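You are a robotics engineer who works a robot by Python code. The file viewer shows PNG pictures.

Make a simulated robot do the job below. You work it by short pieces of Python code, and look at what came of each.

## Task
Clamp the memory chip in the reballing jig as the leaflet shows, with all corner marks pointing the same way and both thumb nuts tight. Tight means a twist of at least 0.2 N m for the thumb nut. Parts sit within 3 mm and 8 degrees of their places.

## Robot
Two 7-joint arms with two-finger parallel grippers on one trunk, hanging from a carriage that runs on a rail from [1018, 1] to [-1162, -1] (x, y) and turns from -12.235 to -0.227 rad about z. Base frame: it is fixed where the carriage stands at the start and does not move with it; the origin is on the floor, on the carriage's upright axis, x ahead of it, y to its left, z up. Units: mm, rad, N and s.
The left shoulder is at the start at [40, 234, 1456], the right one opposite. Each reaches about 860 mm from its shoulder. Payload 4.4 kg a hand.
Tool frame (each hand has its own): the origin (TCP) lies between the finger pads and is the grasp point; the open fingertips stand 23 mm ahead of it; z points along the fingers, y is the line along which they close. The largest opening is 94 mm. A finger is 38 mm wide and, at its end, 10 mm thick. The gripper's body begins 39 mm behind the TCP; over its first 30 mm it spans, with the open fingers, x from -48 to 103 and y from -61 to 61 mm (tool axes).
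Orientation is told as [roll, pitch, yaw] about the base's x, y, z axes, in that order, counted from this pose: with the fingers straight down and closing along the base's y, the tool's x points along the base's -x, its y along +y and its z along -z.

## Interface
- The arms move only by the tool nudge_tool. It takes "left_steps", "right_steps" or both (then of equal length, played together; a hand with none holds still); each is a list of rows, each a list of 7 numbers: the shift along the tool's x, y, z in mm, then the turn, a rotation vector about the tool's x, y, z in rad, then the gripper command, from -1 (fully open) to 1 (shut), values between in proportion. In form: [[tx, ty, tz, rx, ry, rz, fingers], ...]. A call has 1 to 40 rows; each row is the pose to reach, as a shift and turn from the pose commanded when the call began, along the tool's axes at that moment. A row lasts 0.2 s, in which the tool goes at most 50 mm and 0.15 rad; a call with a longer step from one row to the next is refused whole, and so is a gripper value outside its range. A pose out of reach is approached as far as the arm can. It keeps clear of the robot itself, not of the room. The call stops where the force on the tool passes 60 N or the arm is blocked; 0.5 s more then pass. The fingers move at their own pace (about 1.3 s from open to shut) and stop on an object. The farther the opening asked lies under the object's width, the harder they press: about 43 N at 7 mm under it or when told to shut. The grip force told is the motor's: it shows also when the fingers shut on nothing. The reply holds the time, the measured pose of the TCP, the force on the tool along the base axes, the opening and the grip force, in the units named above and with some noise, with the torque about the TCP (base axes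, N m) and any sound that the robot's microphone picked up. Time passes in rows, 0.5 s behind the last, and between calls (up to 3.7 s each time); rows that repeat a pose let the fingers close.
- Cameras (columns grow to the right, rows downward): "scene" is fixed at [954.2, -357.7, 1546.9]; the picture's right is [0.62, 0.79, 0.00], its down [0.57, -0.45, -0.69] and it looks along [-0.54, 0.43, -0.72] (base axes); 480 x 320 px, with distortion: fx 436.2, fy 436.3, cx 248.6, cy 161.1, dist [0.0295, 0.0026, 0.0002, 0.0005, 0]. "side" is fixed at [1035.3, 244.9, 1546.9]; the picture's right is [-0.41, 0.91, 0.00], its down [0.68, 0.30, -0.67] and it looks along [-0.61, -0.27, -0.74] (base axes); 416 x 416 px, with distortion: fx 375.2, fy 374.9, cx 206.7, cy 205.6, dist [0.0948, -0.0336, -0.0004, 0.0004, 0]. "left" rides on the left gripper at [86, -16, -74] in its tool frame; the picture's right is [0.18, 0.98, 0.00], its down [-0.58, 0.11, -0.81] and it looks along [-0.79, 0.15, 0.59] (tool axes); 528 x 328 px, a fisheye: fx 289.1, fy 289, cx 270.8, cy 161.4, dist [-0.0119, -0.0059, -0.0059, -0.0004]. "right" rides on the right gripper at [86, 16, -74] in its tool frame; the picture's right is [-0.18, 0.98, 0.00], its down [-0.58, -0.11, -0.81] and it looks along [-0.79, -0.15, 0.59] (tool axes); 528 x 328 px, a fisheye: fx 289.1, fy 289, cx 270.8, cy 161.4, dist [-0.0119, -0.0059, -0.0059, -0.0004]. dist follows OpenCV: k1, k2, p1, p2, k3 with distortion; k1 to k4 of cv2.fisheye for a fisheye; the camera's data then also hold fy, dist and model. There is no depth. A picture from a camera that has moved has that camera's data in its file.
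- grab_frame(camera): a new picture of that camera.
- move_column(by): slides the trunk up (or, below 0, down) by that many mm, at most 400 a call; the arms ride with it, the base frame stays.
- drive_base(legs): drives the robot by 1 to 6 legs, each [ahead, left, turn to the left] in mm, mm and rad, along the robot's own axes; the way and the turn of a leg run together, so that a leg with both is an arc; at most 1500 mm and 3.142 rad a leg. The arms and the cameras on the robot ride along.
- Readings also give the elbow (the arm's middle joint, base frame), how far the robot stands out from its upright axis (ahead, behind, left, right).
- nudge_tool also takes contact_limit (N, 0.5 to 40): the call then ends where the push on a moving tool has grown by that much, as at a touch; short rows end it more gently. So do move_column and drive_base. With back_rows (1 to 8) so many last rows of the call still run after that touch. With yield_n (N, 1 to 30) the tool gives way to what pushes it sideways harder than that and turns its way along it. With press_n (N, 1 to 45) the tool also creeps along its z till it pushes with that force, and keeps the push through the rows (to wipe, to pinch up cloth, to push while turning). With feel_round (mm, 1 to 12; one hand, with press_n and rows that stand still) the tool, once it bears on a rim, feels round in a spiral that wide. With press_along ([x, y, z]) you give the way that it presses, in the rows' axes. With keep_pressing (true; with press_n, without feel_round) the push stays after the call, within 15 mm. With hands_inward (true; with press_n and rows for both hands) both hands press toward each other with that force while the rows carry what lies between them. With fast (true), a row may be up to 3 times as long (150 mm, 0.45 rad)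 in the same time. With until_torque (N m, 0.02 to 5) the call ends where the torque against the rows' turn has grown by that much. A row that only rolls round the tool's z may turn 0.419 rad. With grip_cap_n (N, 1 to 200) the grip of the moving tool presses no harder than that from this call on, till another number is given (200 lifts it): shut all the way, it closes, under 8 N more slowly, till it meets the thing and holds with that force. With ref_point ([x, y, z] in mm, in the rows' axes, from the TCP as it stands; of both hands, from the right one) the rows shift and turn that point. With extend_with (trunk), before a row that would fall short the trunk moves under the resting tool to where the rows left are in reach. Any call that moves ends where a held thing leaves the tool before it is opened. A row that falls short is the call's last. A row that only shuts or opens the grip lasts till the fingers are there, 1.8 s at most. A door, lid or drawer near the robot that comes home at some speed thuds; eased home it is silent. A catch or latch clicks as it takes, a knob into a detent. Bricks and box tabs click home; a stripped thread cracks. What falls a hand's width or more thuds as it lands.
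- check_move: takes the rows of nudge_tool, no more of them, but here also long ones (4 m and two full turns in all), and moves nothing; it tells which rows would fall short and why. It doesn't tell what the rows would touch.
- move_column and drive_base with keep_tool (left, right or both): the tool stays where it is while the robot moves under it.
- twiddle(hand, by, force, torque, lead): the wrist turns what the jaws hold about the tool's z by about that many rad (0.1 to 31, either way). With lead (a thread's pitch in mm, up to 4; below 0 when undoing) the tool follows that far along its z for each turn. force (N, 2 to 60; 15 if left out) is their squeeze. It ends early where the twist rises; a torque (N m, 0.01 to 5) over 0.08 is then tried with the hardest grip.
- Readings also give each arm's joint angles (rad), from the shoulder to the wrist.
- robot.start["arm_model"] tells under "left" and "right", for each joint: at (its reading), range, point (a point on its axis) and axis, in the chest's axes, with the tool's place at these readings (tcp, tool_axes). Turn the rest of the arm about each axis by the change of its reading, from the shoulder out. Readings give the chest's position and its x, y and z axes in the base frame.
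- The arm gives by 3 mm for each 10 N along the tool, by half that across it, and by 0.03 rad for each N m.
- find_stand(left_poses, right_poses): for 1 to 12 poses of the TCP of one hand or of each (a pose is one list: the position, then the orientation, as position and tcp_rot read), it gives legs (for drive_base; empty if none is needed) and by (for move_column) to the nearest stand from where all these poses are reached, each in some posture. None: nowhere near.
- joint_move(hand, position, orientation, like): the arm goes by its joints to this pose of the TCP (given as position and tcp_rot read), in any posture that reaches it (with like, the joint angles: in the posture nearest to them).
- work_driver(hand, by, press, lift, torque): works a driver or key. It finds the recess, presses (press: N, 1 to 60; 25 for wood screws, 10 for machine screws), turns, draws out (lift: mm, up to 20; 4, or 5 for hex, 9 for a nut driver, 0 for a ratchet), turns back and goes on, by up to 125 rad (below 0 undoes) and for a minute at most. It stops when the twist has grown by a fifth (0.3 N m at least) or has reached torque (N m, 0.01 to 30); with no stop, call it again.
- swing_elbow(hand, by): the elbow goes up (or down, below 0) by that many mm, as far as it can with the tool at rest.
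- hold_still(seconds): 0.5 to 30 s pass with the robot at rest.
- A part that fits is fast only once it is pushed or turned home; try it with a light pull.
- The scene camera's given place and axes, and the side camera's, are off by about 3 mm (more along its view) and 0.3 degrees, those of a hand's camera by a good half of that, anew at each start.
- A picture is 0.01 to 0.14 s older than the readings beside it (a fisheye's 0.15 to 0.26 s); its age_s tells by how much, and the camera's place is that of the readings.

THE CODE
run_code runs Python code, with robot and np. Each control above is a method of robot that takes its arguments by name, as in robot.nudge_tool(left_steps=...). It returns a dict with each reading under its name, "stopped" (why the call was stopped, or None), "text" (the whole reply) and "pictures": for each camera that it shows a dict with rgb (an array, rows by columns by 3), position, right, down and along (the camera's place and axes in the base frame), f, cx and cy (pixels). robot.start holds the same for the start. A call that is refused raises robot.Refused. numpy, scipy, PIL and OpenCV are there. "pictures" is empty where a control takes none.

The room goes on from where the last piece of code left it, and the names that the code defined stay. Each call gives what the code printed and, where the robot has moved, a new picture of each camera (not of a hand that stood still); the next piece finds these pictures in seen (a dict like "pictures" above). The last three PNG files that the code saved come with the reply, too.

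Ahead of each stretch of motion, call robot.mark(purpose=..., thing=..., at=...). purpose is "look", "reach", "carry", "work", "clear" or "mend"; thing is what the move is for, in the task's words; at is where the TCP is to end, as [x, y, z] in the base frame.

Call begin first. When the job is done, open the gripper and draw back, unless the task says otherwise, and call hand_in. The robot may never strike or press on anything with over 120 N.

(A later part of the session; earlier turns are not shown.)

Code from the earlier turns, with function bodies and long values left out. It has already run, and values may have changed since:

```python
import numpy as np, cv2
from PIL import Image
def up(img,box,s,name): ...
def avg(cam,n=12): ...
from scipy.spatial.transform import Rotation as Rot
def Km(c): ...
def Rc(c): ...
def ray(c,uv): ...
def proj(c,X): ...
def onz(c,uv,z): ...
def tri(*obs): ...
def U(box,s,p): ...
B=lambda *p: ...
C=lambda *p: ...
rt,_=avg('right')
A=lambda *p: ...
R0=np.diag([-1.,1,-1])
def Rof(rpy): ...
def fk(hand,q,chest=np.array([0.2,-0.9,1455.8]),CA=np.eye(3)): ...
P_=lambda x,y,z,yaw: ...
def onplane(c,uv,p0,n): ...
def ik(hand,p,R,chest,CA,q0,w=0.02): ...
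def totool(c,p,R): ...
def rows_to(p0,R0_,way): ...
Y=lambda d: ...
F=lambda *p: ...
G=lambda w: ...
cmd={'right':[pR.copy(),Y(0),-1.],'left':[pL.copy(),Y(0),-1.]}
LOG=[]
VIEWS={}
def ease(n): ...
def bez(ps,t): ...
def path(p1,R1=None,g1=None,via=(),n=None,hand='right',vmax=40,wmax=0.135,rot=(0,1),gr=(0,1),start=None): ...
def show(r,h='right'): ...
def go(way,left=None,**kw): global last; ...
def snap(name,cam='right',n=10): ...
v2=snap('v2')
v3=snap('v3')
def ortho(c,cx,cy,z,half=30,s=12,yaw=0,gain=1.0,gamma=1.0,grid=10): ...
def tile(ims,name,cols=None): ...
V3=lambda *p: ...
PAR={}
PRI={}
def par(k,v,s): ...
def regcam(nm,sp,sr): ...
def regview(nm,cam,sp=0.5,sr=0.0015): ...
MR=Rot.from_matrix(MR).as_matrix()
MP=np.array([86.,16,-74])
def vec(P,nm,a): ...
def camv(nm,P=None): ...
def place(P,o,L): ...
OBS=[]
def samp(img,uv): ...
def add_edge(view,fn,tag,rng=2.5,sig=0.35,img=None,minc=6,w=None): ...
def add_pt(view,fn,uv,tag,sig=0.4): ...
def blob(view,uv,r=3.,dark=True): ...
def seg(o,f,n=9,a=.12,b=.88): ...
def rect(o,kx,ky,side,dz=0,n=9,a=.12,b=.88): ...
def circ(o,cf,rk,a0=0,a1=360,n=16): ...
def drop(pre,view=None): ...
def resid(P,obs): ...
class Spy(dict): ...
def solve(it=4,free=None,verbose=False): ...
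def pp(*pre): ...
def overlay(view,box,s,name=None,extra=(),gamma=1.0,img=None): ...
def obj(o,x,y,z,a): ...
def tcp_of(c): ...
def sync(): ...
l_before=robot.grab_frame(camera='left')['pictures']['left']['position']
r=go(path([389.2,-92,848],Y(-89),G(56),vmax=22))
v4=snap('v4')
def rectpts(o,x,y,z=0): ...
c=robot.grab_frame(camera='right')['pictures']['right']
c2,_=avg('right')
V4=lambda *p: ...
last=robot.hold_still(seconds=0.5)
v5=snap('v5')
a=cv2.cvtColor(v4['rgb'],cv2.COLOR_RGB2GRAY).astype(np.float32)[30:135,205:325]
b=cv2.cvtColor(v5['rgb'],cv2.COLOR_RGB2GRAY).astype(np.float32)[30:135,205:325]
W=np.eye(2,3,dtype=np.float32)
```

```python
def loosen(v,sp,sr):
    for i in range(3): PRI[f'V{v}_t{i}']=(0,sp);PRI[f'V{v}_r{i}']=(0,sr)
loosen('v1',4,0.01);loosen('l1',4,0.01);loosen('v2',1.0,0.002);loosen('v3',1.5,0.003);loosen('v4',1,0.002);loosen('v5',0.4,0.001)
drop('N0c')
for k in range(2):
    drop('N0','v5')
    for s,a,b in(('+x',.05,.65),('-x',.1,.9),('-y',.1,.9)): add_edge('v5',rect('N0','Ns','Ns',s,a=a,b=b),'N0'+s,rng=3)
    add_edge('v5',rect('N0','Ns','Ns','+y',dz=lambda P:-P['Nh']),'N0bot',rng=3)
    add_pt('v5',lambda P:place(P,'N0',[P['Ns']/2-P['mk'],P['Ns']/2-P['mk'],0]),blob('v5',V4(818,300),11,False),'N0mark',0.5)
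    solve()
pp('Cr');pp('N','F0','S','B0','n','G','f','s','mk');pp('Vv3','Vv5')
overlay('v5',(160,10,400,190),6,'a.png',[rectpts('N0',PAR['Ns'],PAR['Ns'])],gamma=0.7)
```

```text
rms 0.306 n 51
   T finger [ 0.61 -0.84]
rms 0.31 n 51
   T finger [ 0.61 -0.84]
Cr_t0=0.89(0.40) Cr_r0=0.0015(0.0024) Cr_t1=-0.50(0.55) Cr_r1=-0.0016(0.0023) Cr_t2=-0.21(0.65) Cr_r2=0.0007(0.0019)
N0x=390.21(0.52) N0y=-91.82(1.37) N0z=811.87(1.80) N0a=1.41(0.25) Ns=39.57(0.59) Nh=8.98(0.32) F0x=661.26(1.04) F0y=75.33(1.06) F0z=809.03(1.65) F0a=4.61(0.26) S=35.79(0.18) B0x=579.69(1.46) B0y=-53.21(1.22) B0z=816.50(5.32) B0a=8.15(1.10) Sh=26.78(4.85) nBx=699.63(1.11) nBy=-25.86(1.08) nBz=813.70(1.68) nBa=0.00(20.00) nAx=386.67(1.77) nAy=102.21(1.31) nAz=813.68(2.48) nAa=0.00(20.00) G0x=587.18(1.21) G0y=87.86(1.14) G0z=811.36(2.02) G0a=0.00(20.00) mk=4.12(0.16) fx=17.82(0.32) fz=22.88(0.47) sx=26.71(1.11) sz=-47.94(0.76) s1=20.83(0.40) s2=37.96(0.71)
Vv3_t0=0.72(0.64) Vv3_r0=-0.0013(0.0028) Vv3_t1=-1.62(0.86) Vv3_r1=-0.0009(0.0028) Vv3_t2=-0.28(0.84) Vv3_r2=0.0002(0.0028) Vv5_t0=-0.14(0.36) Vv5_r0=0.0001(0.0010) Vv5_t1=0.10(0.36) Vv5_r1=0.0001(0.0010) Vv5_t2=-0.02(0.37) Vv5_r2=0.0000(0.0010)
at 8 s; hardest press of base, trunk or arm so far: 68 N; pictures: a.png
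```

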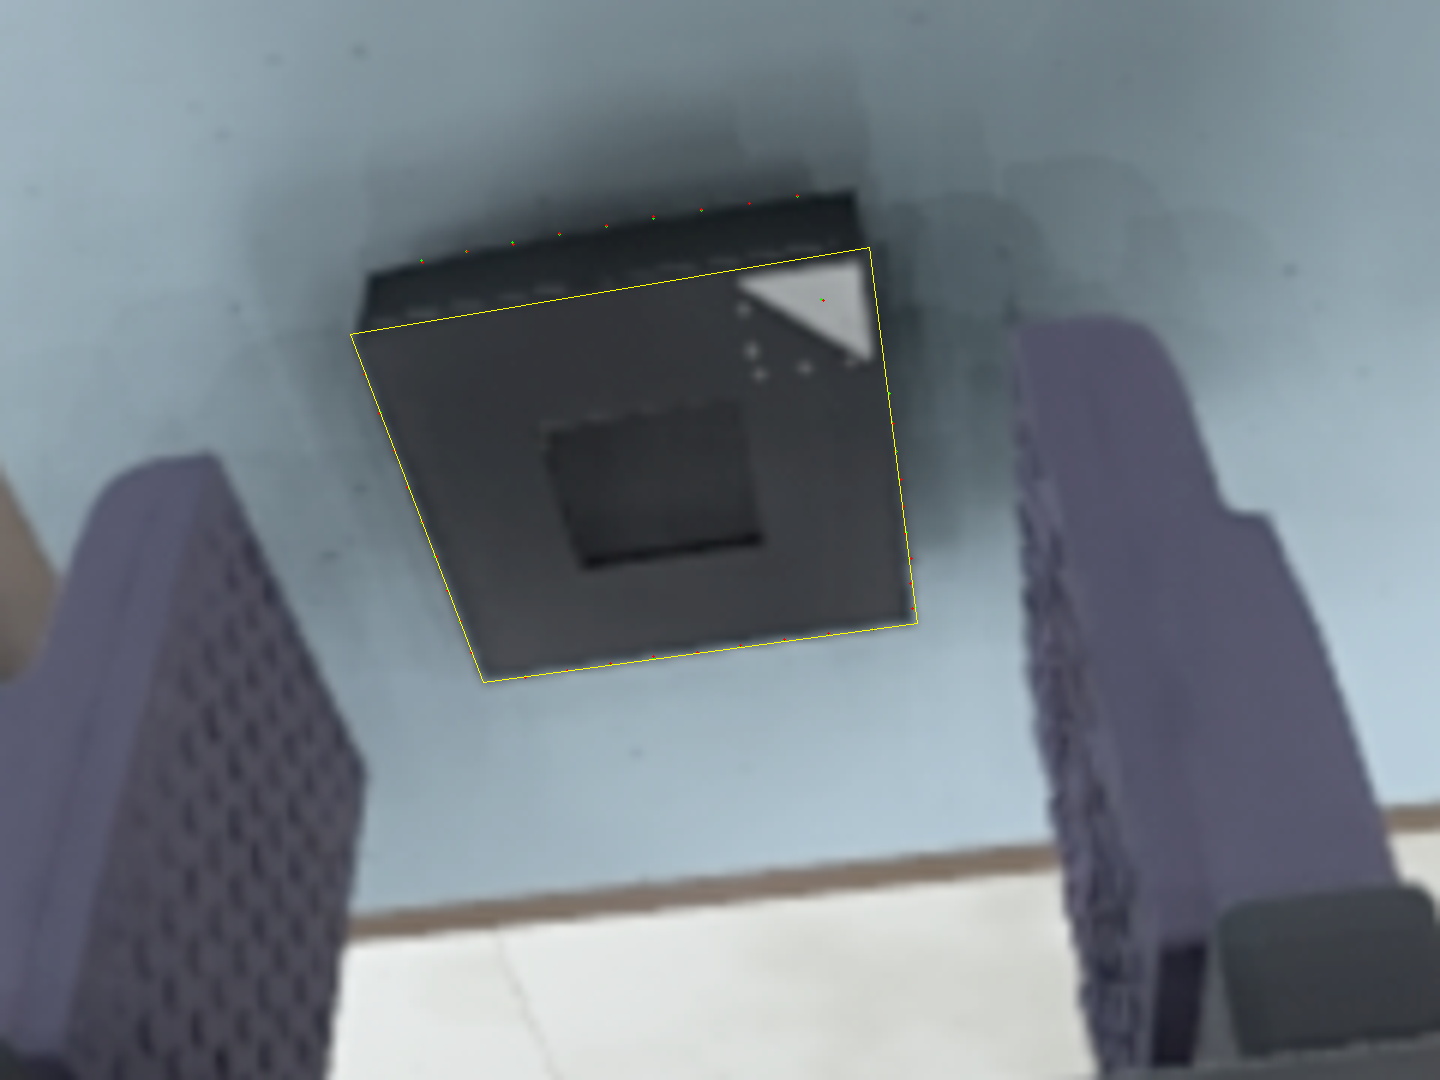

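```python
def line(p0,p1,R,g,step):
    p0=np.array(p0,float);p1=np.array(p1,float);n=max(1,int(np.ceil(np.linalg.norm(p1-p0)/step-1e-6)))
    return [(p0+(p1-p0)*k/n,R,g) for k in range(1,n+1)]
def tilt_half(yaw,f=0.5):
    e=Rot.from_matrix(cmd['right'][1]@R0.T).as_euler('xyz');return Rof([e[0]*(1-f),e[1]*(1-f),np.radians(yaw)])
Rn=tilt_half(-88.6,0.7);g=G(56)
w=line(cmd['right'][0],[390.2,-91.5,832],Rn,g,5)+line([390.2,-91.5,832],[390.2,-91.5,820],Rn,g,1.2)
r=go(w,contact_limit=3);sync()
```

```text
stopped: stopped in row 11 (right hand): the force on the tool changed by as much as was asked; the commanded pose now lies on the row's line, as far along as the tool got | t 10.4 | pos [390.2, -92.5, 825.8] rot deg [ 1.100e-01 -6.000e-02 -8.869e+01] | F [-0.1, 0.2, -0.5] M [-0.01, 0.01, 0.01] | gap 56.0 grip 0.1
   q [0.258, 0.208, -0.853, 1.269, 0.339, -1.302, 2.279] elbow [156.4, -289.6, 1101.3] chest [0.2, 0.2, 1455.7]
   > right joints allow a turn about the tool's z of: [1.222, -6.109]
   > hardest press of base, trunk or arm so far: 68 N
   > stops so far: 1
   > stopped in row 11 (right hand): the force on the tool changed by as much as was asked; the commanded pose now lies on the row's line, as far along as the tool got
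cam-tcp [389.69 -92.85 823.72] [  0.15  -0.24 -88.68]  reading [390.2 -92.5 825.8] [ 1.100e-01 -6.000e-02 -8.869e+01]
at 10 s; hardest press of base, trunk or arm so far: 68 N; pictures: scene, right, side
```

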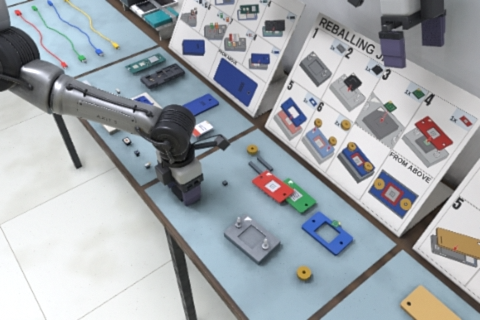

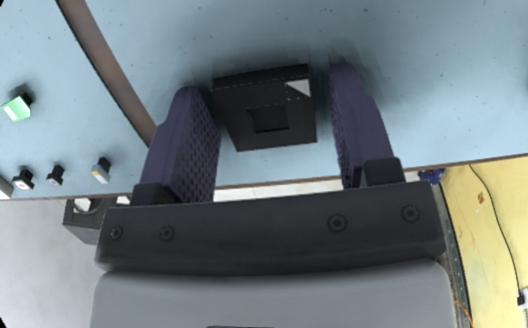

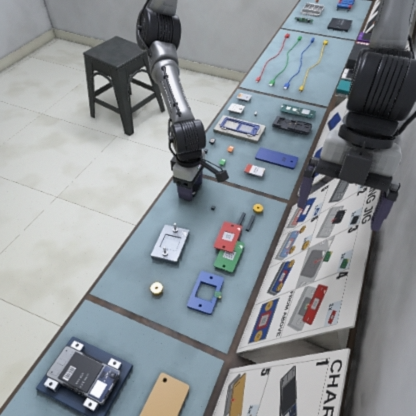

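```python
v6=snap('v6');regview('v6','Cr',0.6,0.0015)
def fkr(r): return fk('right',r['right_joint angles'],np.array(r['chest position']),np.array(r['chest axes']))
for r_,v in ((robot.start,rt),(LOG[1],v2),(LOG[2],v3),(LOG[3],v4),(LOG[4],v6)):
    pf=fkr(r_)[0];print('fk',np.round(pf,1),'read-fk',np.round(np.array(r_['right_position'])-pf,1),'cam-fk',np.round(tcp_of(v)[0]-pf,1))
par('Tz',802,1.5)
for k in range(3):
    drop('N0','v6')
    for s,a,b in(('+x',.05,.65),('-x',.1,.9),('-y',.1,.9)): add_edge('v6',rect('N0','Ns','Ns',s,a=a,b=b),'N0'+s,rng=4 if k==0 else 2)
    add_edge('v6',rect('N0','Ns','Ns','+y',dz=lambda P:-P['Nh']),'N0bot',rng=4 if k==0 else 2)
    add_pt('v6',lambda P:place(P,'N0',[P['Ns']/2-P['mk'],P['Ns']/2-P['mk'],0]),blob('v6',(302,87),13,False),'N0mark',0.5)
    solve()
pp('Cr');pp('N');pp('Vv6','Vv5')
overlay('v6',(160,30,400,210),6,'a.png',[rectpts('N0',PAR['Ns'],PAR['Ns'])],gamma=0.7)
```

```text
v6 cam in tool [ 85.9   15.41 -71.66] [-0.793  -0.1472  0.5911] [-0.1835  0.9831 -0.0013]
fk [ 505.  -200.4 1138. ] read-fk [ 0.1  0.1 -0.9] cam-fk [-1.7  0.5  0.1]
fk [ 454.5 -155.9 1076.6] read-fk [ 1.5  0.6 -0.8] cam-fk [ 0.5 -0.3 -0.1]
fk [387.3 -89.7 906.2] read-fk [-0.3 -1.6  1.4] cam-fk [-0.4 -1.4  1.1]
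fk [390.7 -90.3 847.3] read-fk [-0.2  0.2 -0.8] cam-fk [0.1 1.1 0.4]
fk [390.6 -92.6 825.4] read-fk [-0.4  0.1  0.4] cam-fk [-1.  -0.2 -1.7]
rms 0.299 n 56
   T finger [ 0.75 -0.84]
rms 0.301 n 56
   T finger [ 0.73 -0.85]
rms 0.303 n 56
   T finger [ 0.73 -0.85]
Cr_t0=0.97(0.39) Cr_r0=0.0025(0.0024) Cr_t1=-0.62(0.55) Cr_r1=-0.0008(0.0023) Cr_t2=-0.33(0.65) Cr_r2=0.0010(0.0019)
N0x=389.80(0.47) N0y=-93.33(1.26) N0z=809.89(1.57) N0a=1.39(0.22) Ns=40.09(0.54) Nh=9.11(0.26)
Vv5_t0=-0.24(0.32) Vv5_r0=0.0000(0.0010) Vv5_t1=-0.02(0.32) Vv5_r1=0.0002(0.0010) Vv5_t2=0.30(0.34) Vv5_r2=-0.0000(0.0010) Vv6_t0=0.20(0.35) Vv6_r0=0.0005(0.0014) Vv6_t1=0.26(0.40) Vv6_r1=-0.0002(0.0014) Vv6_t2=-1.12(0.42) Vv6_r2=0.0001(0.0015)
at 10 s; hardest press of base, trunk or arm so far: 68 N; pictures: a.png
```

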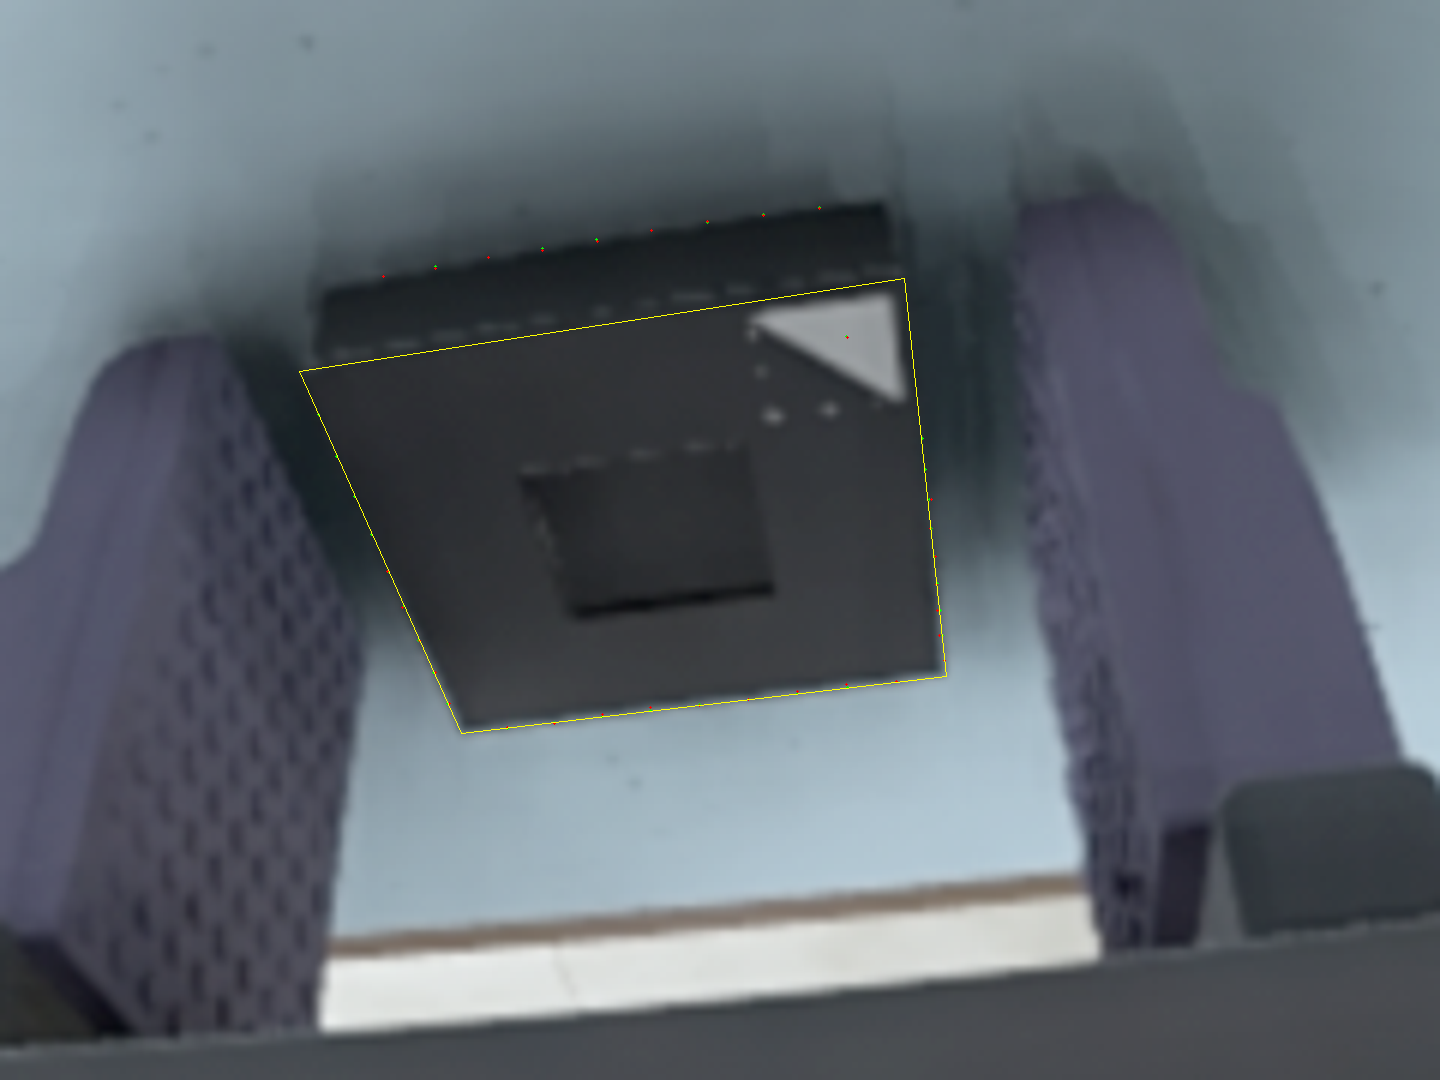

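```python
def best_pose(r,c):
    p1,R1=tcp_of(c);p2=np.array(r['right_position']);R2=Rof(r['right_tcp_rot']);p3,R3=fkr(r)
    return 0.37*p1+0.37*p2+0.26*p3, Rot.from_matrix([R1,R2,Rot.from_matrix(R3).as_matrix()]).mean([.4,.4,.2]).as_matrix()
def setpose(c,p,R):
    c['tcp']=p;c['R']=R;c['position']=p+R@MP;M=MR@R.T;c['right'],c['down'],c['along']=M
for nm,r_ in (('r0',robot.start),('v2',LOG[1]),('v3',LOG[2]),('v4',LOG[3]),('v6',LOG[4])): setpose(VIEWS[nm],*best_pose(r_,VIEWS[nm]))
setpose(v5,v4['tcp']+[-.2,.08,0],v4['R'])
loosen('r0',.5,.0012);loosen('v5',.45,.001);loosen('v6',.45,.001)
def eul(R): return np.round(Rot.from_matrix(R@R0.T).as_euler('xyz',degrees=True),2)
def sync():
    c=robot.grab_frame(camera='right')['pictures']['right'];p,R=best_pose(last,c)
    print('pose',np.round(p,2),eul(R),' minus cmd',np.round(p-cmd['right'][0],2),np.round(eul(R)-eul(cmd['right'][1]),2))
    return p,R
def snap(name,n=10,sp=0.45,sr=0.001):
    c,_=avg('right',n);setpose(c,*best_pose(last,c));c['gap']=last['right_finger_gap'];VIEWS[name]=c;regview(name,'Cr',sp,sr);return c
def add_con(fn,val,sig,tag):  # scalar constraint, as a pseudo view
    CON.append((fn,val,sig,tag))
solve();pp('Cr');pp('N','F0','B0','n','G');print(v6['tcp'])
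cmd['right']=[v6['tcp'].copy(),Rn,G(56)]
p1=v6['tcp']+[0,-0.3,4.3]
robot.mark(purpose='reach',thing='black nest (chip holder)',at=[float(v) for v in p1])
r=go([(p1,Rn,G(56)),(p1,Rn,1.),(p1,Rn,1.)],grip_cap_n=20);sync()
v7=snap('v7');overlay('v7',(160,30,400,210),6,'a.png',[rectpts('N0',PAR['Ns'],PAR['Ns'])],gamma=0.7)
```

```text
Traceback (most recent call last):
  File "code20", line 7, in <module>
    for nm,r_ in (('r0',robot.start),('v2',LOG[1]),('v3',LOG[2]),('v4',LOG[3]),('v6',LOG[4])): setpose(VIEWS[nm],*best_pose(r_,VIEWS[nm]))
                                                                                                                  ~~~~~~~~~^^^^^^^^^^^^^^
  File "code20", line 3, in best_pose
    p1,R1=tcp_of(c);p2=np.array(r['right_position']);R2=Rof(r['right_tcp_rot']);p3,R3=fkr(r)
                                                                                ^^^^^
ValueError: too many values to unpack (expected 2)
at 10 s; hardest press of base, trunk or arm so far: 68 N; pictures: none, as the robot has not moved
```

```python
def best_pose(r,c):
    p1,R1=tcp_of(c);p2=np.array(r['right_position']);R2=Rof(r['right_tcp_rot']);p3,R3,_=fkr(r)
    return 0.37*p1+0.37*p2+0.26*p3, Rot.from_matrix([R1,R2,Rot.from_matrix(R3).as_matrix()]).mean([.4,.4,.2]).as_matrix()
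for nm,r_ in (('r0',robot.start),('v2',LOG[1]),('v3',LOG[2]),('v4',LOG[3]),('v6',LOG[4])): setpose(VIEWS[nm],*best_pose(r_,VIEWS[nm]))
setpose(v5,v4['tcp']+[-.2,.08,0],v4['R'])
loosen('r0',.5,.0012);loosen('v5',.45,.001);loosen('v6',.45,.001)
def eul(R): return np.round(Rot.from_matrix(R@R0.T).as_euler('xyz',degrees=True),2)
def sync():
    c=robot.grab_frame(camera='right')['pictures']['right'];p,R=best_pose(last,c)
    print('pose',np.round(p,2),eul(R),' minus cmd',np.round(p-cmd['right'][0],2),np.round(eul(R)-eul(cmd['right'][1]),2))
    return p,R
def snap(name,n=10,sp=0.45,sr=0.001):
    c,_=avg('right',n);setpose(c,*best_pose(last,c));c['gap']=last['right_finger_gap'];VIEWS[name]=c;regview(name,'Cr',sp,sr);return c
solve();pp('Cr');pp('N','F0','B0','n','G');print(v6['tcp'])
cmd['right']=[v6['tcp'].copy(),Rn,G(56)]
p1=v6['tcp']+[0,-0.3,4.3]
robot.mark(purpose='reach',thing='black nest (chip holder)',at=[float(v) for v in p1])
r=go([(p1,Rn,G(56)),(p1,Rn,1.),(p1,Rn,1.)],grip_cap_n=20);sync()
v7=snap('v7');overlay('v7',(160,30,400,210),6,'a.png',[rectpts('N0',PAR['Ns'],PAR['Ns'])],gamma=0.7)
```

```text
rms 0.302 n 56
   T finger [ 0.68 -0.83]
Cr_t0=0.93(0.39) Cr_r0=0.0024(0.0023) Cr_t1=-0.62(0.55) Cr_r1=-0.0013(0.0022) Cr_t2=-0.32(0.65) Cr_r2=0.0008(0.0018)
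N0x=390.13(0.45) N0y=-92.34(1.19) N0z=811.40(1.45) N0a=1.36(0.22) Ns=39.50(0.51) Nh=8.94(0.25) F0x=661.52(0.96) F0y=75.24(0.99) F0z=809.23(1.51) F0a=4.64(0.26) B0x=579.94(1.42) B0y=-53.38(1.14) B0z=816.54(5.28) B0a=8.20(1.10) nBx=699.93(1.03) nBy=-25.91(0.99) nBz=813.89(1.55) nBa=0.00(20.00) nAx=386.74(1.75) nAy=101.92(1.26) nAz=813.62(2.33) nAa=0.00(20.00) G0x=587.37(1.16) G0y=87.71(1.08) G0z=811.48(1.88) G0a=0.00(20.00)
[390.12776717 -92.66215094 824.91986117]
stopped: None | t 12.3 | pos [390.9, -92.9, 830.3] rot deg [ 1.100e-01 -6.000e-02 -8.869e+01] | F [-0.6, -0.5, -0.2] M [0.02, 0.01, -0.01] | gap 39.5 grip 20.9
   q [0.257, 0.213, -0.852, 1.29, 0.339, -1.319, 2.283] elbow [152.6, -288.3, 1103.2] chest [0.2, 0.2, 1455.8]
   > right joints allow a turn about the tool's z of: [1.222, -6.109]
   > hardest press of base, trunk or arm so far: 68 N
   > stops so far: 1
pose [390.56 -92.78 830.4 ] [  0.12  -0.19 -88.71]  minus cmd [0.44 0.18 1.18] [-0.02 -0.25 -0.11]
at 12 s; hardest press of base, trunk or arm so far: 68 N; pictures: scene, right, side, a.png
```

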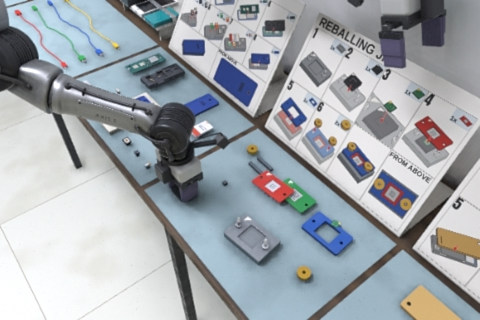

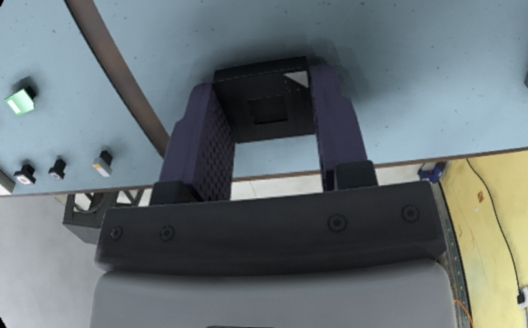

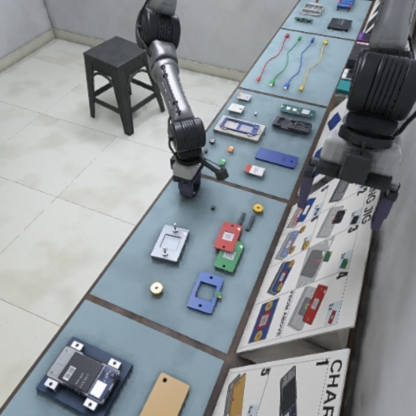

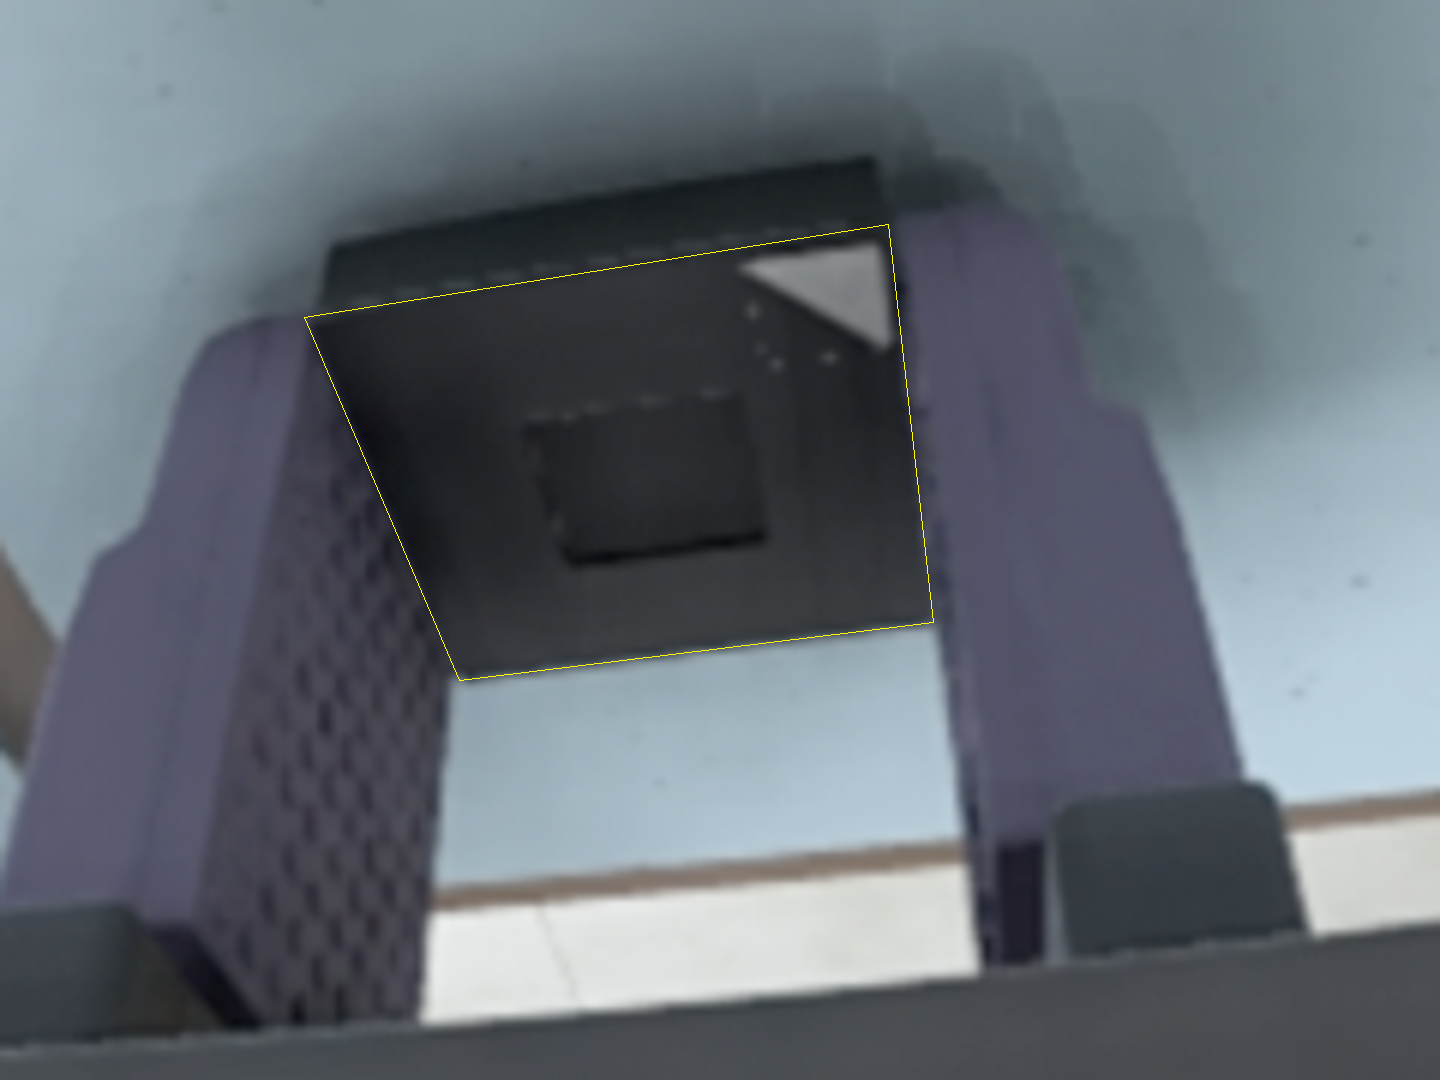

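```python
robot.mark(purpose='carry',thing='black nest (chip holder) into the jig base',at=[580,-53.4,840])
p0=cmd['right'][0]
w=path([400,-53.4,898],Y(8.2),1.,via=[p0+[0,0,60]],rot=(0.1,1),wmax=0.148)
print(len(w),robot.check_move(right_steps=rows_to(*cmd['right'][:2],w))['text'])
r=go(w);sync()
if not r['stopped'] and r['right_finger_gap']>38:
    r=robot.drive_base(legs=[[180,0,0]]);last=r;LOG.append(r);show(r);print(r['robot x, y, heading'],r['left_elbow'],r['left_position'],r['stands out'])
    cmd['right'][0]=cmd['right'][0]+[r['robot x, y, heading'][0]+0.9,0,0];sync()
    v8=snap('v8');overlay('v8',(160,0,400,180),6,'a.png',[rectpts('B0',40,40),rectpts('B0',96,64)],gamma=0.8)
```

```text
16 every row is in reach
stopped: None | t 15.9 | pos [399.7, -54.0, 895.4] rot deg [ 0.06 -0.06  8.25] | F [0.3, -1.3, -1.0] M [-0.04, -0.01, -0.03] | gap 39.1 grip 20.9
   q [0.555, 0.319, -1.292, 1.454, 0.635, -1.365, 0.951] elbow [241.3, -320.7, 1152.3] chest [0.2, 0.1, 1456.0]
   > right joints allow a turn about the tool's z of: [2.793, -4.538]
   > hardest press of base, trunk or arm so far: 68 N
   > stops so far: 1
pose [399.62 -53.75 896.34] [ 0.01 -0.08  8.19]  minus cmd [-0.38 -0.35 -1.66] [ 0.01 -0.08 -0.01]
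stopped: None | t 17.7 | pos [580.4, -54.1, 897.5] rot deg [ 0.   -0.06  7.73] | F [0.0, 0.4, -0.5] M [-0.03, 0.01, -0.01] | gap 39.1 grip 20.6
   q [0.555, 0.319, -1.29, 1.456, 0.635, -1.367, 0.955] elbow [417.5, -326.4, 1152.1] chest [179.6, -0.0, 1454.9]
   > hardest press of base, trunk or arm so far: 68 N
   > stops so far: 1
[178.0, -1.2, -0.006] [434.0, 273.5, 1150.5] [792.6, 270.8, 1143.1] [640.0, 94.0, 335.0, 400.0]
pose [579.66 -54.54 897.2 ] [ 0.03 -0.09  7.77]  minus cmd [ 0.76 -1.14 -0.8 ] [ 0.03 -0.09 -0.43]
at 18 s; hardest press of base, trunk or arm so far: 68 N; pictures: scene, right, left, side, a.png
```

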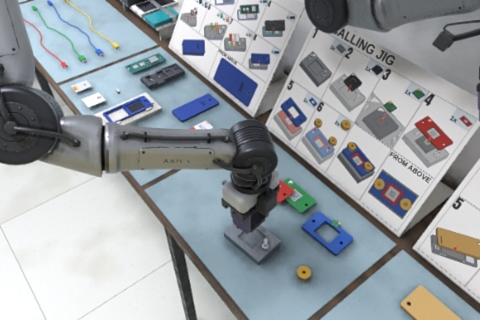

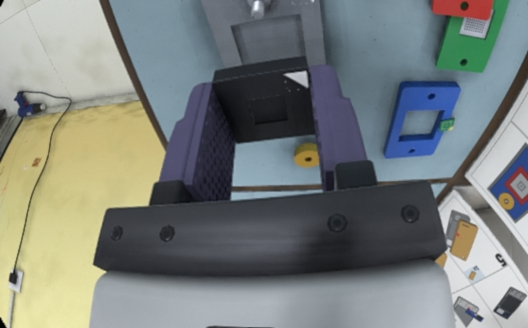

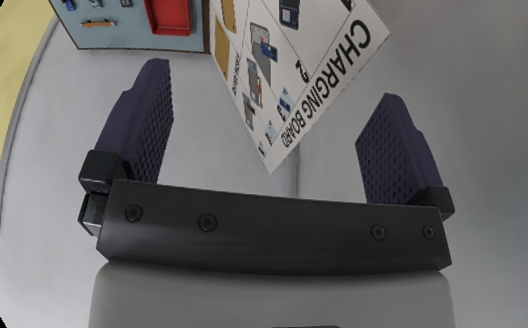

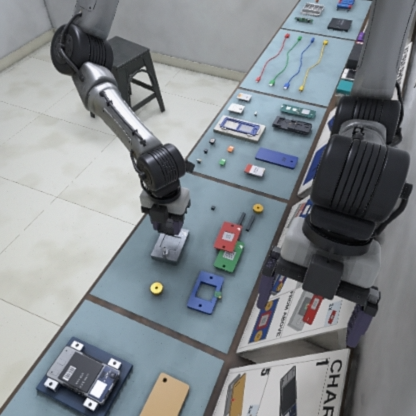

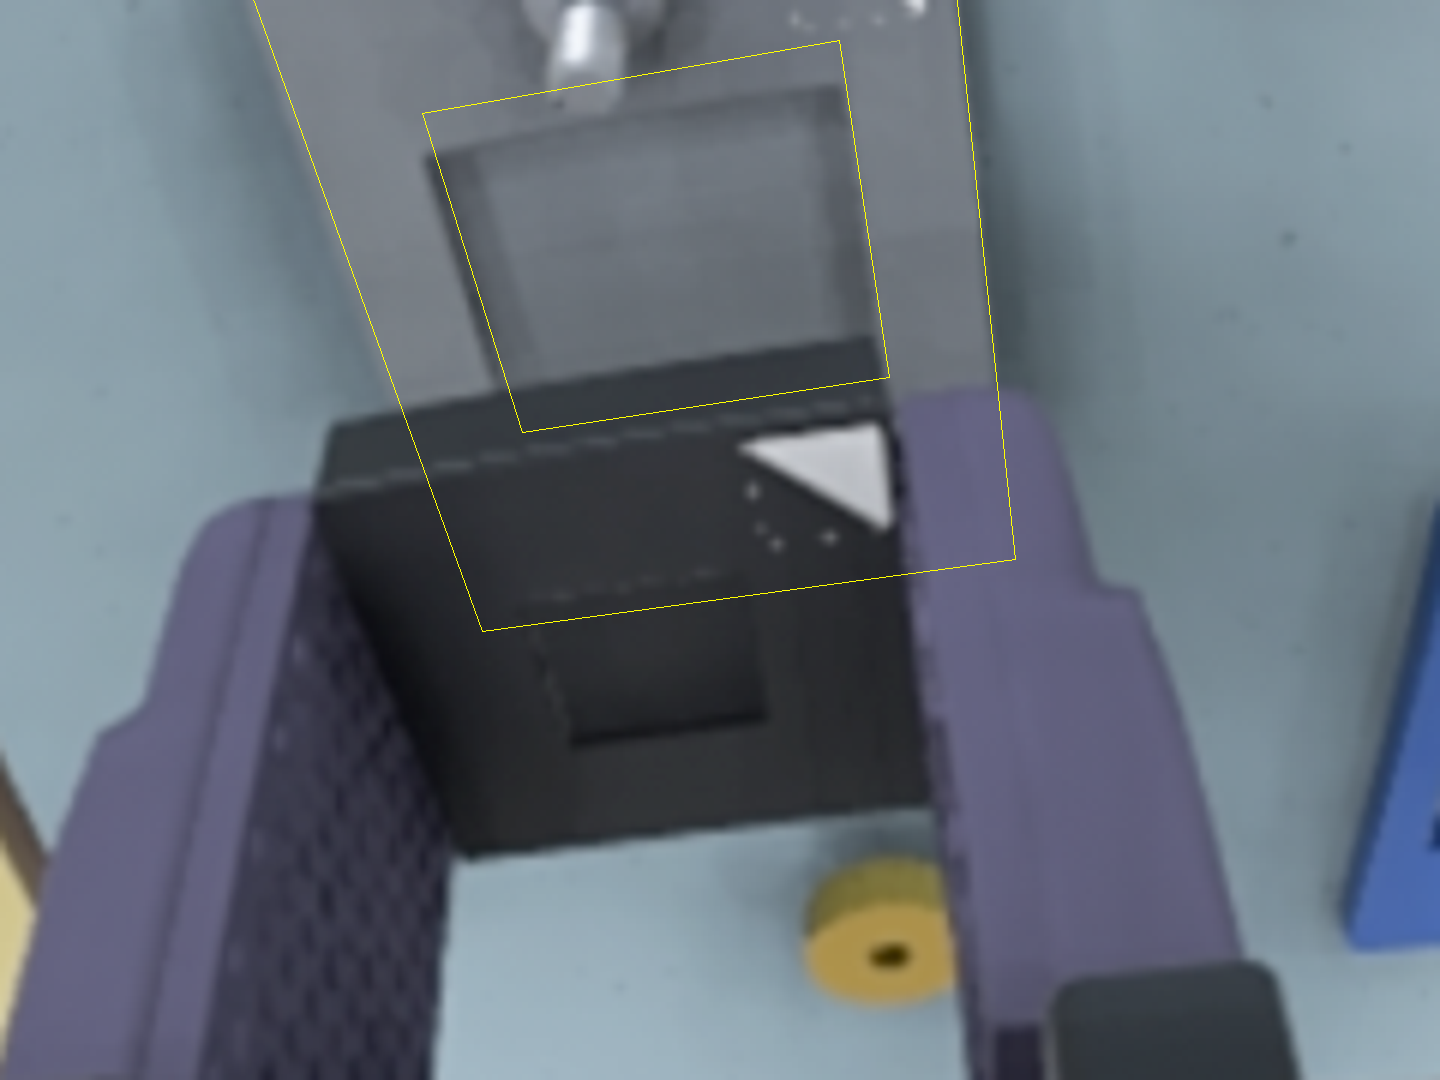

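```python
last=robot.hold_still(seconds=0.5);sync()
v9=snap('v9');overlay('v9',(160,0,400,180),6,'a.png',[rectpts('B0',40,40),rectpts('B0',96,64)],gamma=0.8)
overlay('v9',(360,0,528,180),6,'b.png',[rectpts('F0',90,55)],gamma=0.9)
tile([ortho(v9,656,103,812,20,20,gamma=0.9),ortho(v9,560,80,812,50,8)],'c.png')
```

```text
pose [579.83 -54.62 896.98] [ 0.03 -0.08  7.77]  minus cmd [ 0.93 -1.22 -1.02] [ 0.03 -0.08 -0.43]
at 18 s; hardest press of base, trunk or arm so far: 68 N; pictures: scene, side, a.png, b.png, c.png
```

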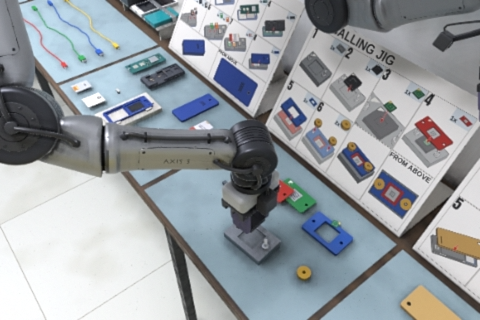

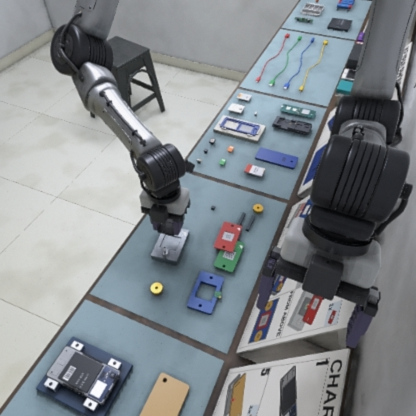

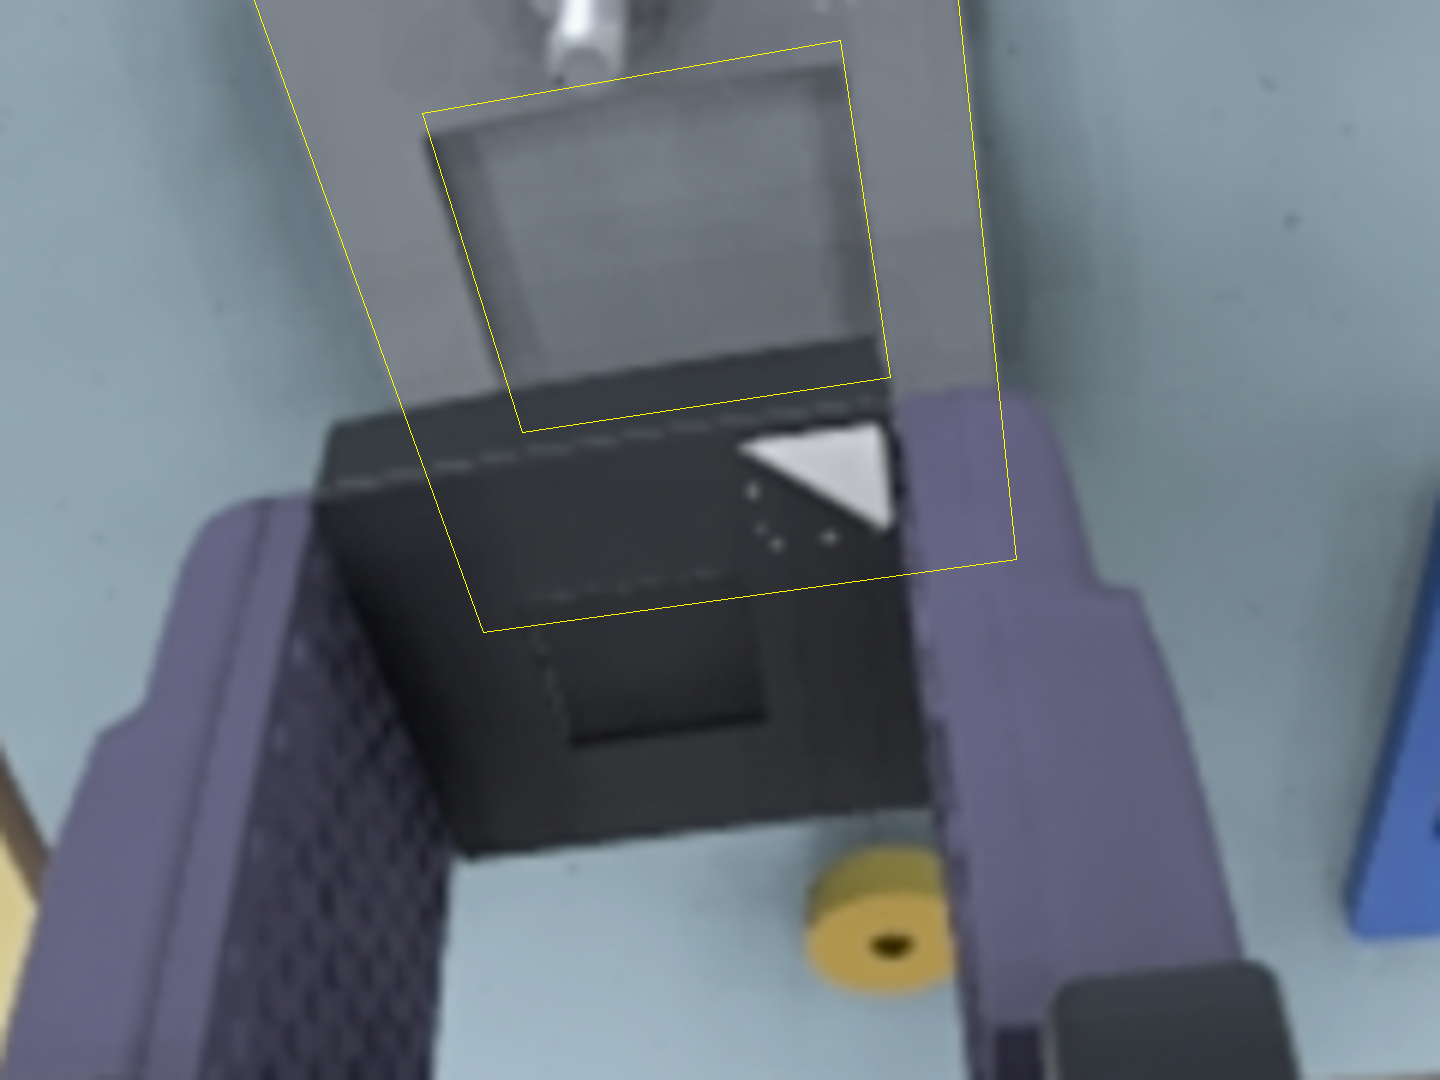

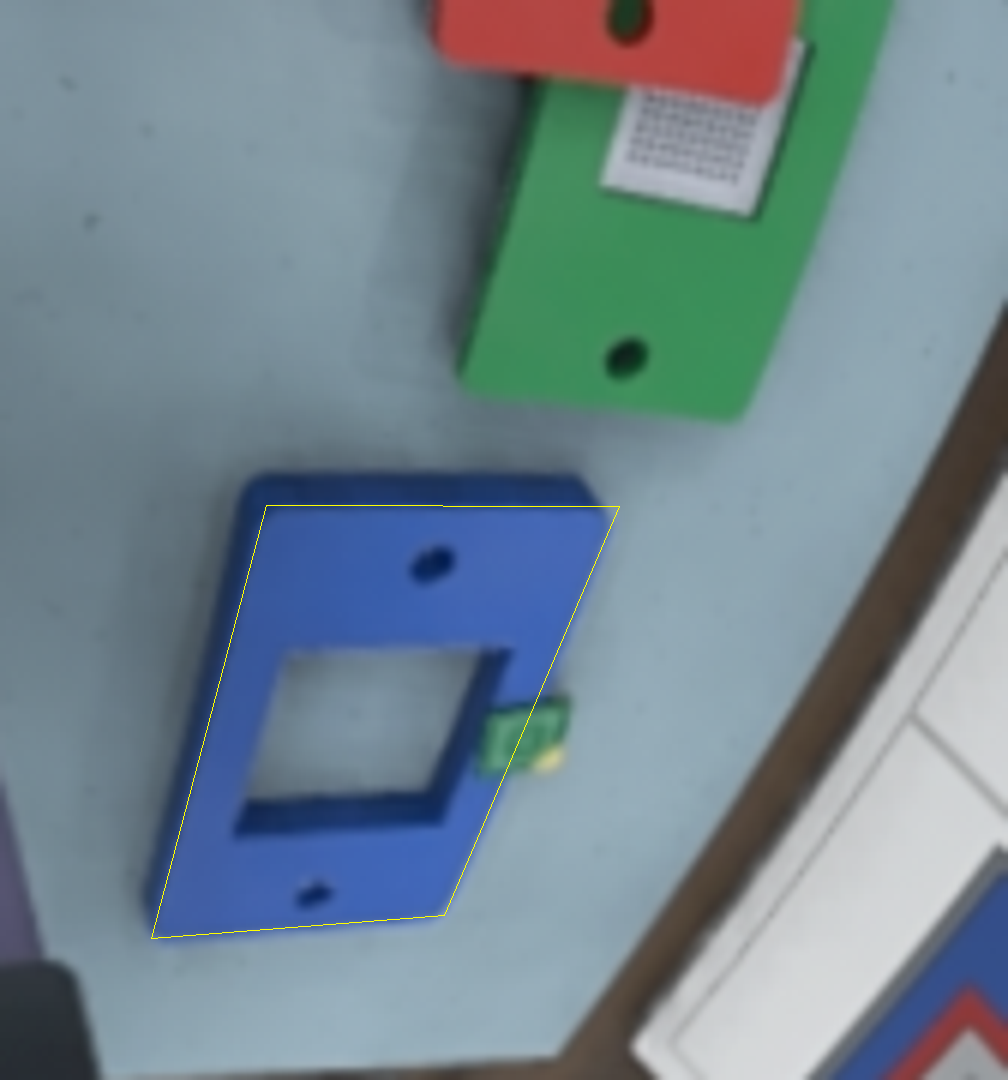

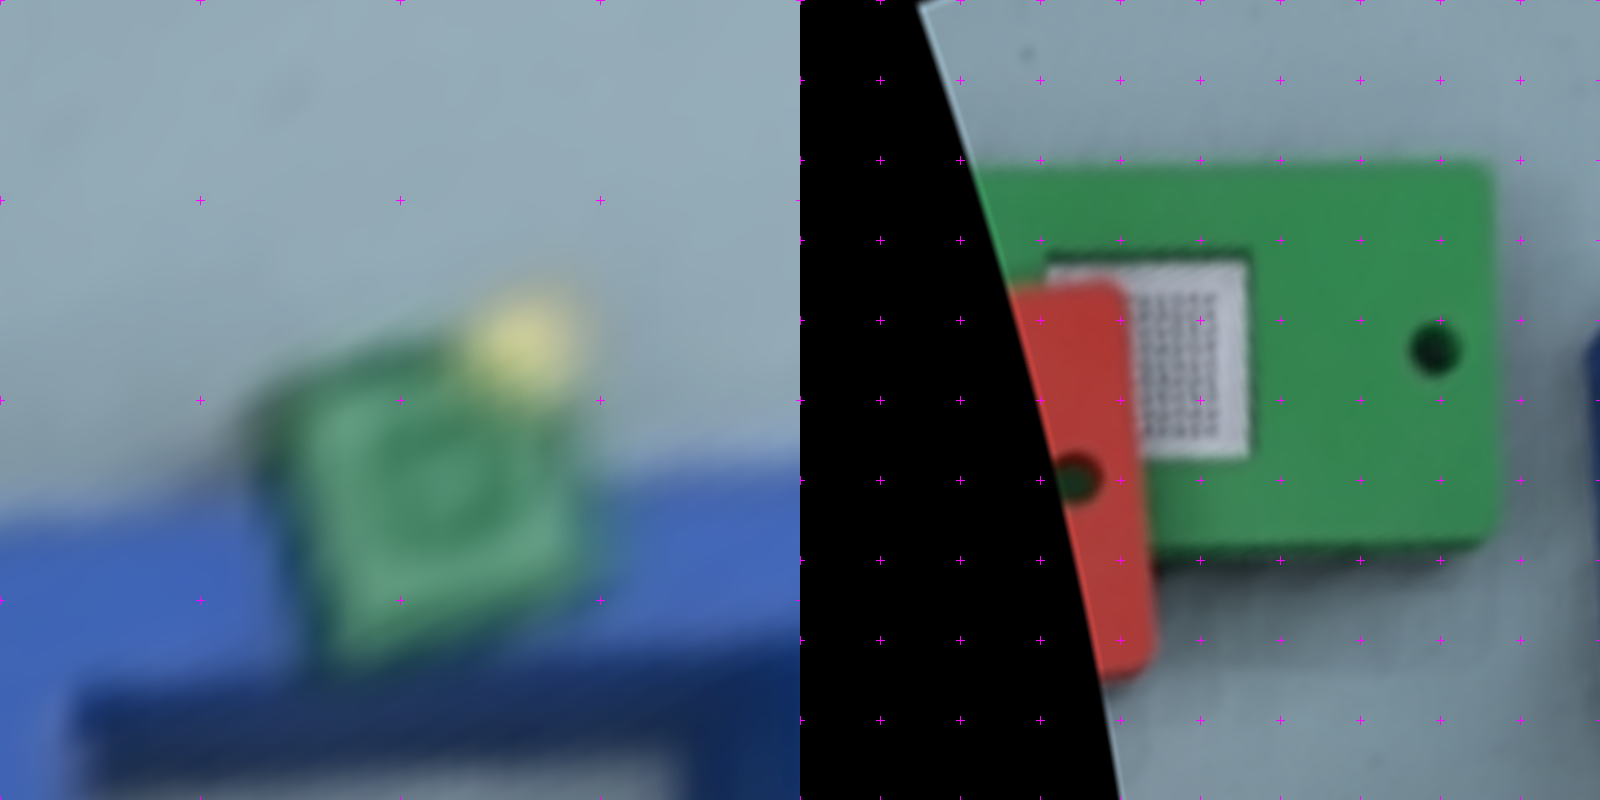

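```python
def resid(P,obs):
    cams={v:camv(v,P) for v in {o['view'] for o in obs} if v!='K'}
    return [np.atleast_1d(o['fn'](P))*0.35/o['ks'] if o['view']=='K' else ((proj(cams[o['view']],o['fn'](P))[o['ok']]-o['uv'])*o['n']).sum(1) for o in obs]
def add_con(fn,sig,tag): OBS.append(dict(view='K',fn=fn,ks=sig,uv=np.zeros((len(np.atleast_1d(fn(PAR))),2)),sig=0.35,tag=tag))
par('Tz',802,0.5);add_con(lambda P:P['N0z']-P['Nh']-P['Tz'],0.3,'kN');PRI['Ns']=(39.8,0.3)
for sgn in(-1,1):
    fn=lambda P,sgn=sgn:place(P,'F0',[sgn*P['S'],0,0]);add_pt('v9',fn,blob('v9',proj(camv('v9'),fn(PAR)),5),'Fhole',0.25)
add_pt('v9',lambda P:place(P,'nB',[0,0,0]),blob('v9',U((160,0),6,(891,945)),5),'nBhole',0.25)
add_pt('v9',lambda P:place(P,'G0',[0,0,0]),blob('v9',U((360,0),6,(626,358)),5),'Ghole',0.25)
V9=lambda *p:U((160,0),6,p)
add_pt('v9',lambda P:place(P,'B0',[-P['S'],0,P['Sh']]),V9(588,63),'stud1',0.5)
add_pt('v9',lambda P:place(P,'B0',[-P['Bp']/2,-P['Bp']/2,0]),V9(421,138),'Bc',0.7)
add_pt('v9',lambda P:place(P,'B0',[-P['Bp']/2,P['Bp']/2,0]),V9(843,64),'Bc',0.7)
solve()
for k in range(2):
    drop('B0')
    add_edge('v9',rect('B0','Bp','Bp','-x',a=.55,b=.95),'B0p-x',rng=2,minc=4)
    add_edge('v9',rect('B0','Bp','Bp','-y',a=.05,b=.7),'B0p-y',rng=2,minc=4)
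    add_edge('v9',rect('B0','Bp','Bp','+y',a=.05,b=.7),'B0p+y',rng=2,minc=4)
    add_edge('v9',rect('B0','BL','BW','-y',a=.2,b=.62),'B0-y',rng=2.5)
    add_edge('v9',rect('B0','BL','BW','+y',a=.28,b=.7),'B0+y',rng=2.5)
    for v,ss in (('sd',('+x','-x','+y','-y')),('sc',('+x','-y'))):
        for s in ss: add_edge(v,rect('B0','BL','BW',s),'B0'+s,rng=1.5,sig=0.3)
    for v in('v2','r0'):
        add_edge(v,rect('B0','BL','BW','+x',a=.1,b=.35),'B0+x',rng=2,minc=4)
    solve()
pp('Cr');pp('N','F0','B','S','n','G','Tz');pp('Vv9')
overlay('v9',(160,0,400,180),6,'a.png',[rectpts('B0',PAR['Bp'],PAR['Bp'])],gamma=0.8)
tile([overlay('sc',(215,205,290,270),9),overlay('sd',(140,212,200,272),9)],'b.png')
I=ortho(camv('v9'),PAR['B0x'],PAR['B0y'],PAR['B0z'],40,14,yaw=PAR['B0a'],gain=1.5);I.save('c.png')
```

```text
rms 0.303 n 64
   T finger [ 0.94 -0.64]
rms 0.353 n 77
   sc N0mark [-0.87  0.25]
   T finger [ 1.23 -0.62]
   v2 B0+x [-0.89  0.52]
   r0 B0+x [-0.8   1.02]
rms 0.355 n 77
   sc N0mark [-0.95  0.24]
   T finger [ 1.3  -0.64]
   v2 B0+x [-0.73  0.52]
   r0 B0+x [-0.77  0.43]
Cr_t0=0.84(0.36) Cr_r0=0.0001(0.0019) Cr_t1=-0.27(0.47) Cr_r1=-0.0010(0.0019) Cr_t2=-0.75(0.57) Cr_r2=0.0001(0.0016)
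N0x=390.03(0.41) N0y=-92.52(0.60) N0z=810.98(0.50) N0a=1.30(0.21) Ns=39.78(0.21) Nh=8.94(0.22) F0x=662.21(0.75) F0y=75.60(0.66) F0z=808.82(0.92) F0a=4.54(0.22) S=35.74(0.15) B0x=581.74(0.60) B0y=-53.39(0.48) B0z=817.62(0.89) B0a=8.11(0.25) BL=97.71(0.62) BW=63.57(0.30) Bp=40.72(0.23) Sh=26.54(0.64) nBx=700.60(0.82) nBy=-25.45(0.61) nBz=813.50(0.94) nBa=0.00(20.00) nAx=388.59(1.47) nAy=102.17(0.94) nAz=814.43(1.78) nAa=0.00(20.00) G0x=588.53(0.70) G0y=87.97(0.72) G0z=811.60(0.97) G0a=0.00(20.00) Tz=802.03(0.45)
Vv9_t0=0.03(0.39) Vv9_r0=-0.0005(0.0010) Vv9_t1=-0.02(0.40) Vv9_r1=-0.0006(0.0009) Vv9_t2=-0.21(0.41) Vv9_r2=0.0008(0.0009)
at 18 s; hardest press of base, trunk or arm so far: 68 N; pictures: a.png, b.png, c.png
```

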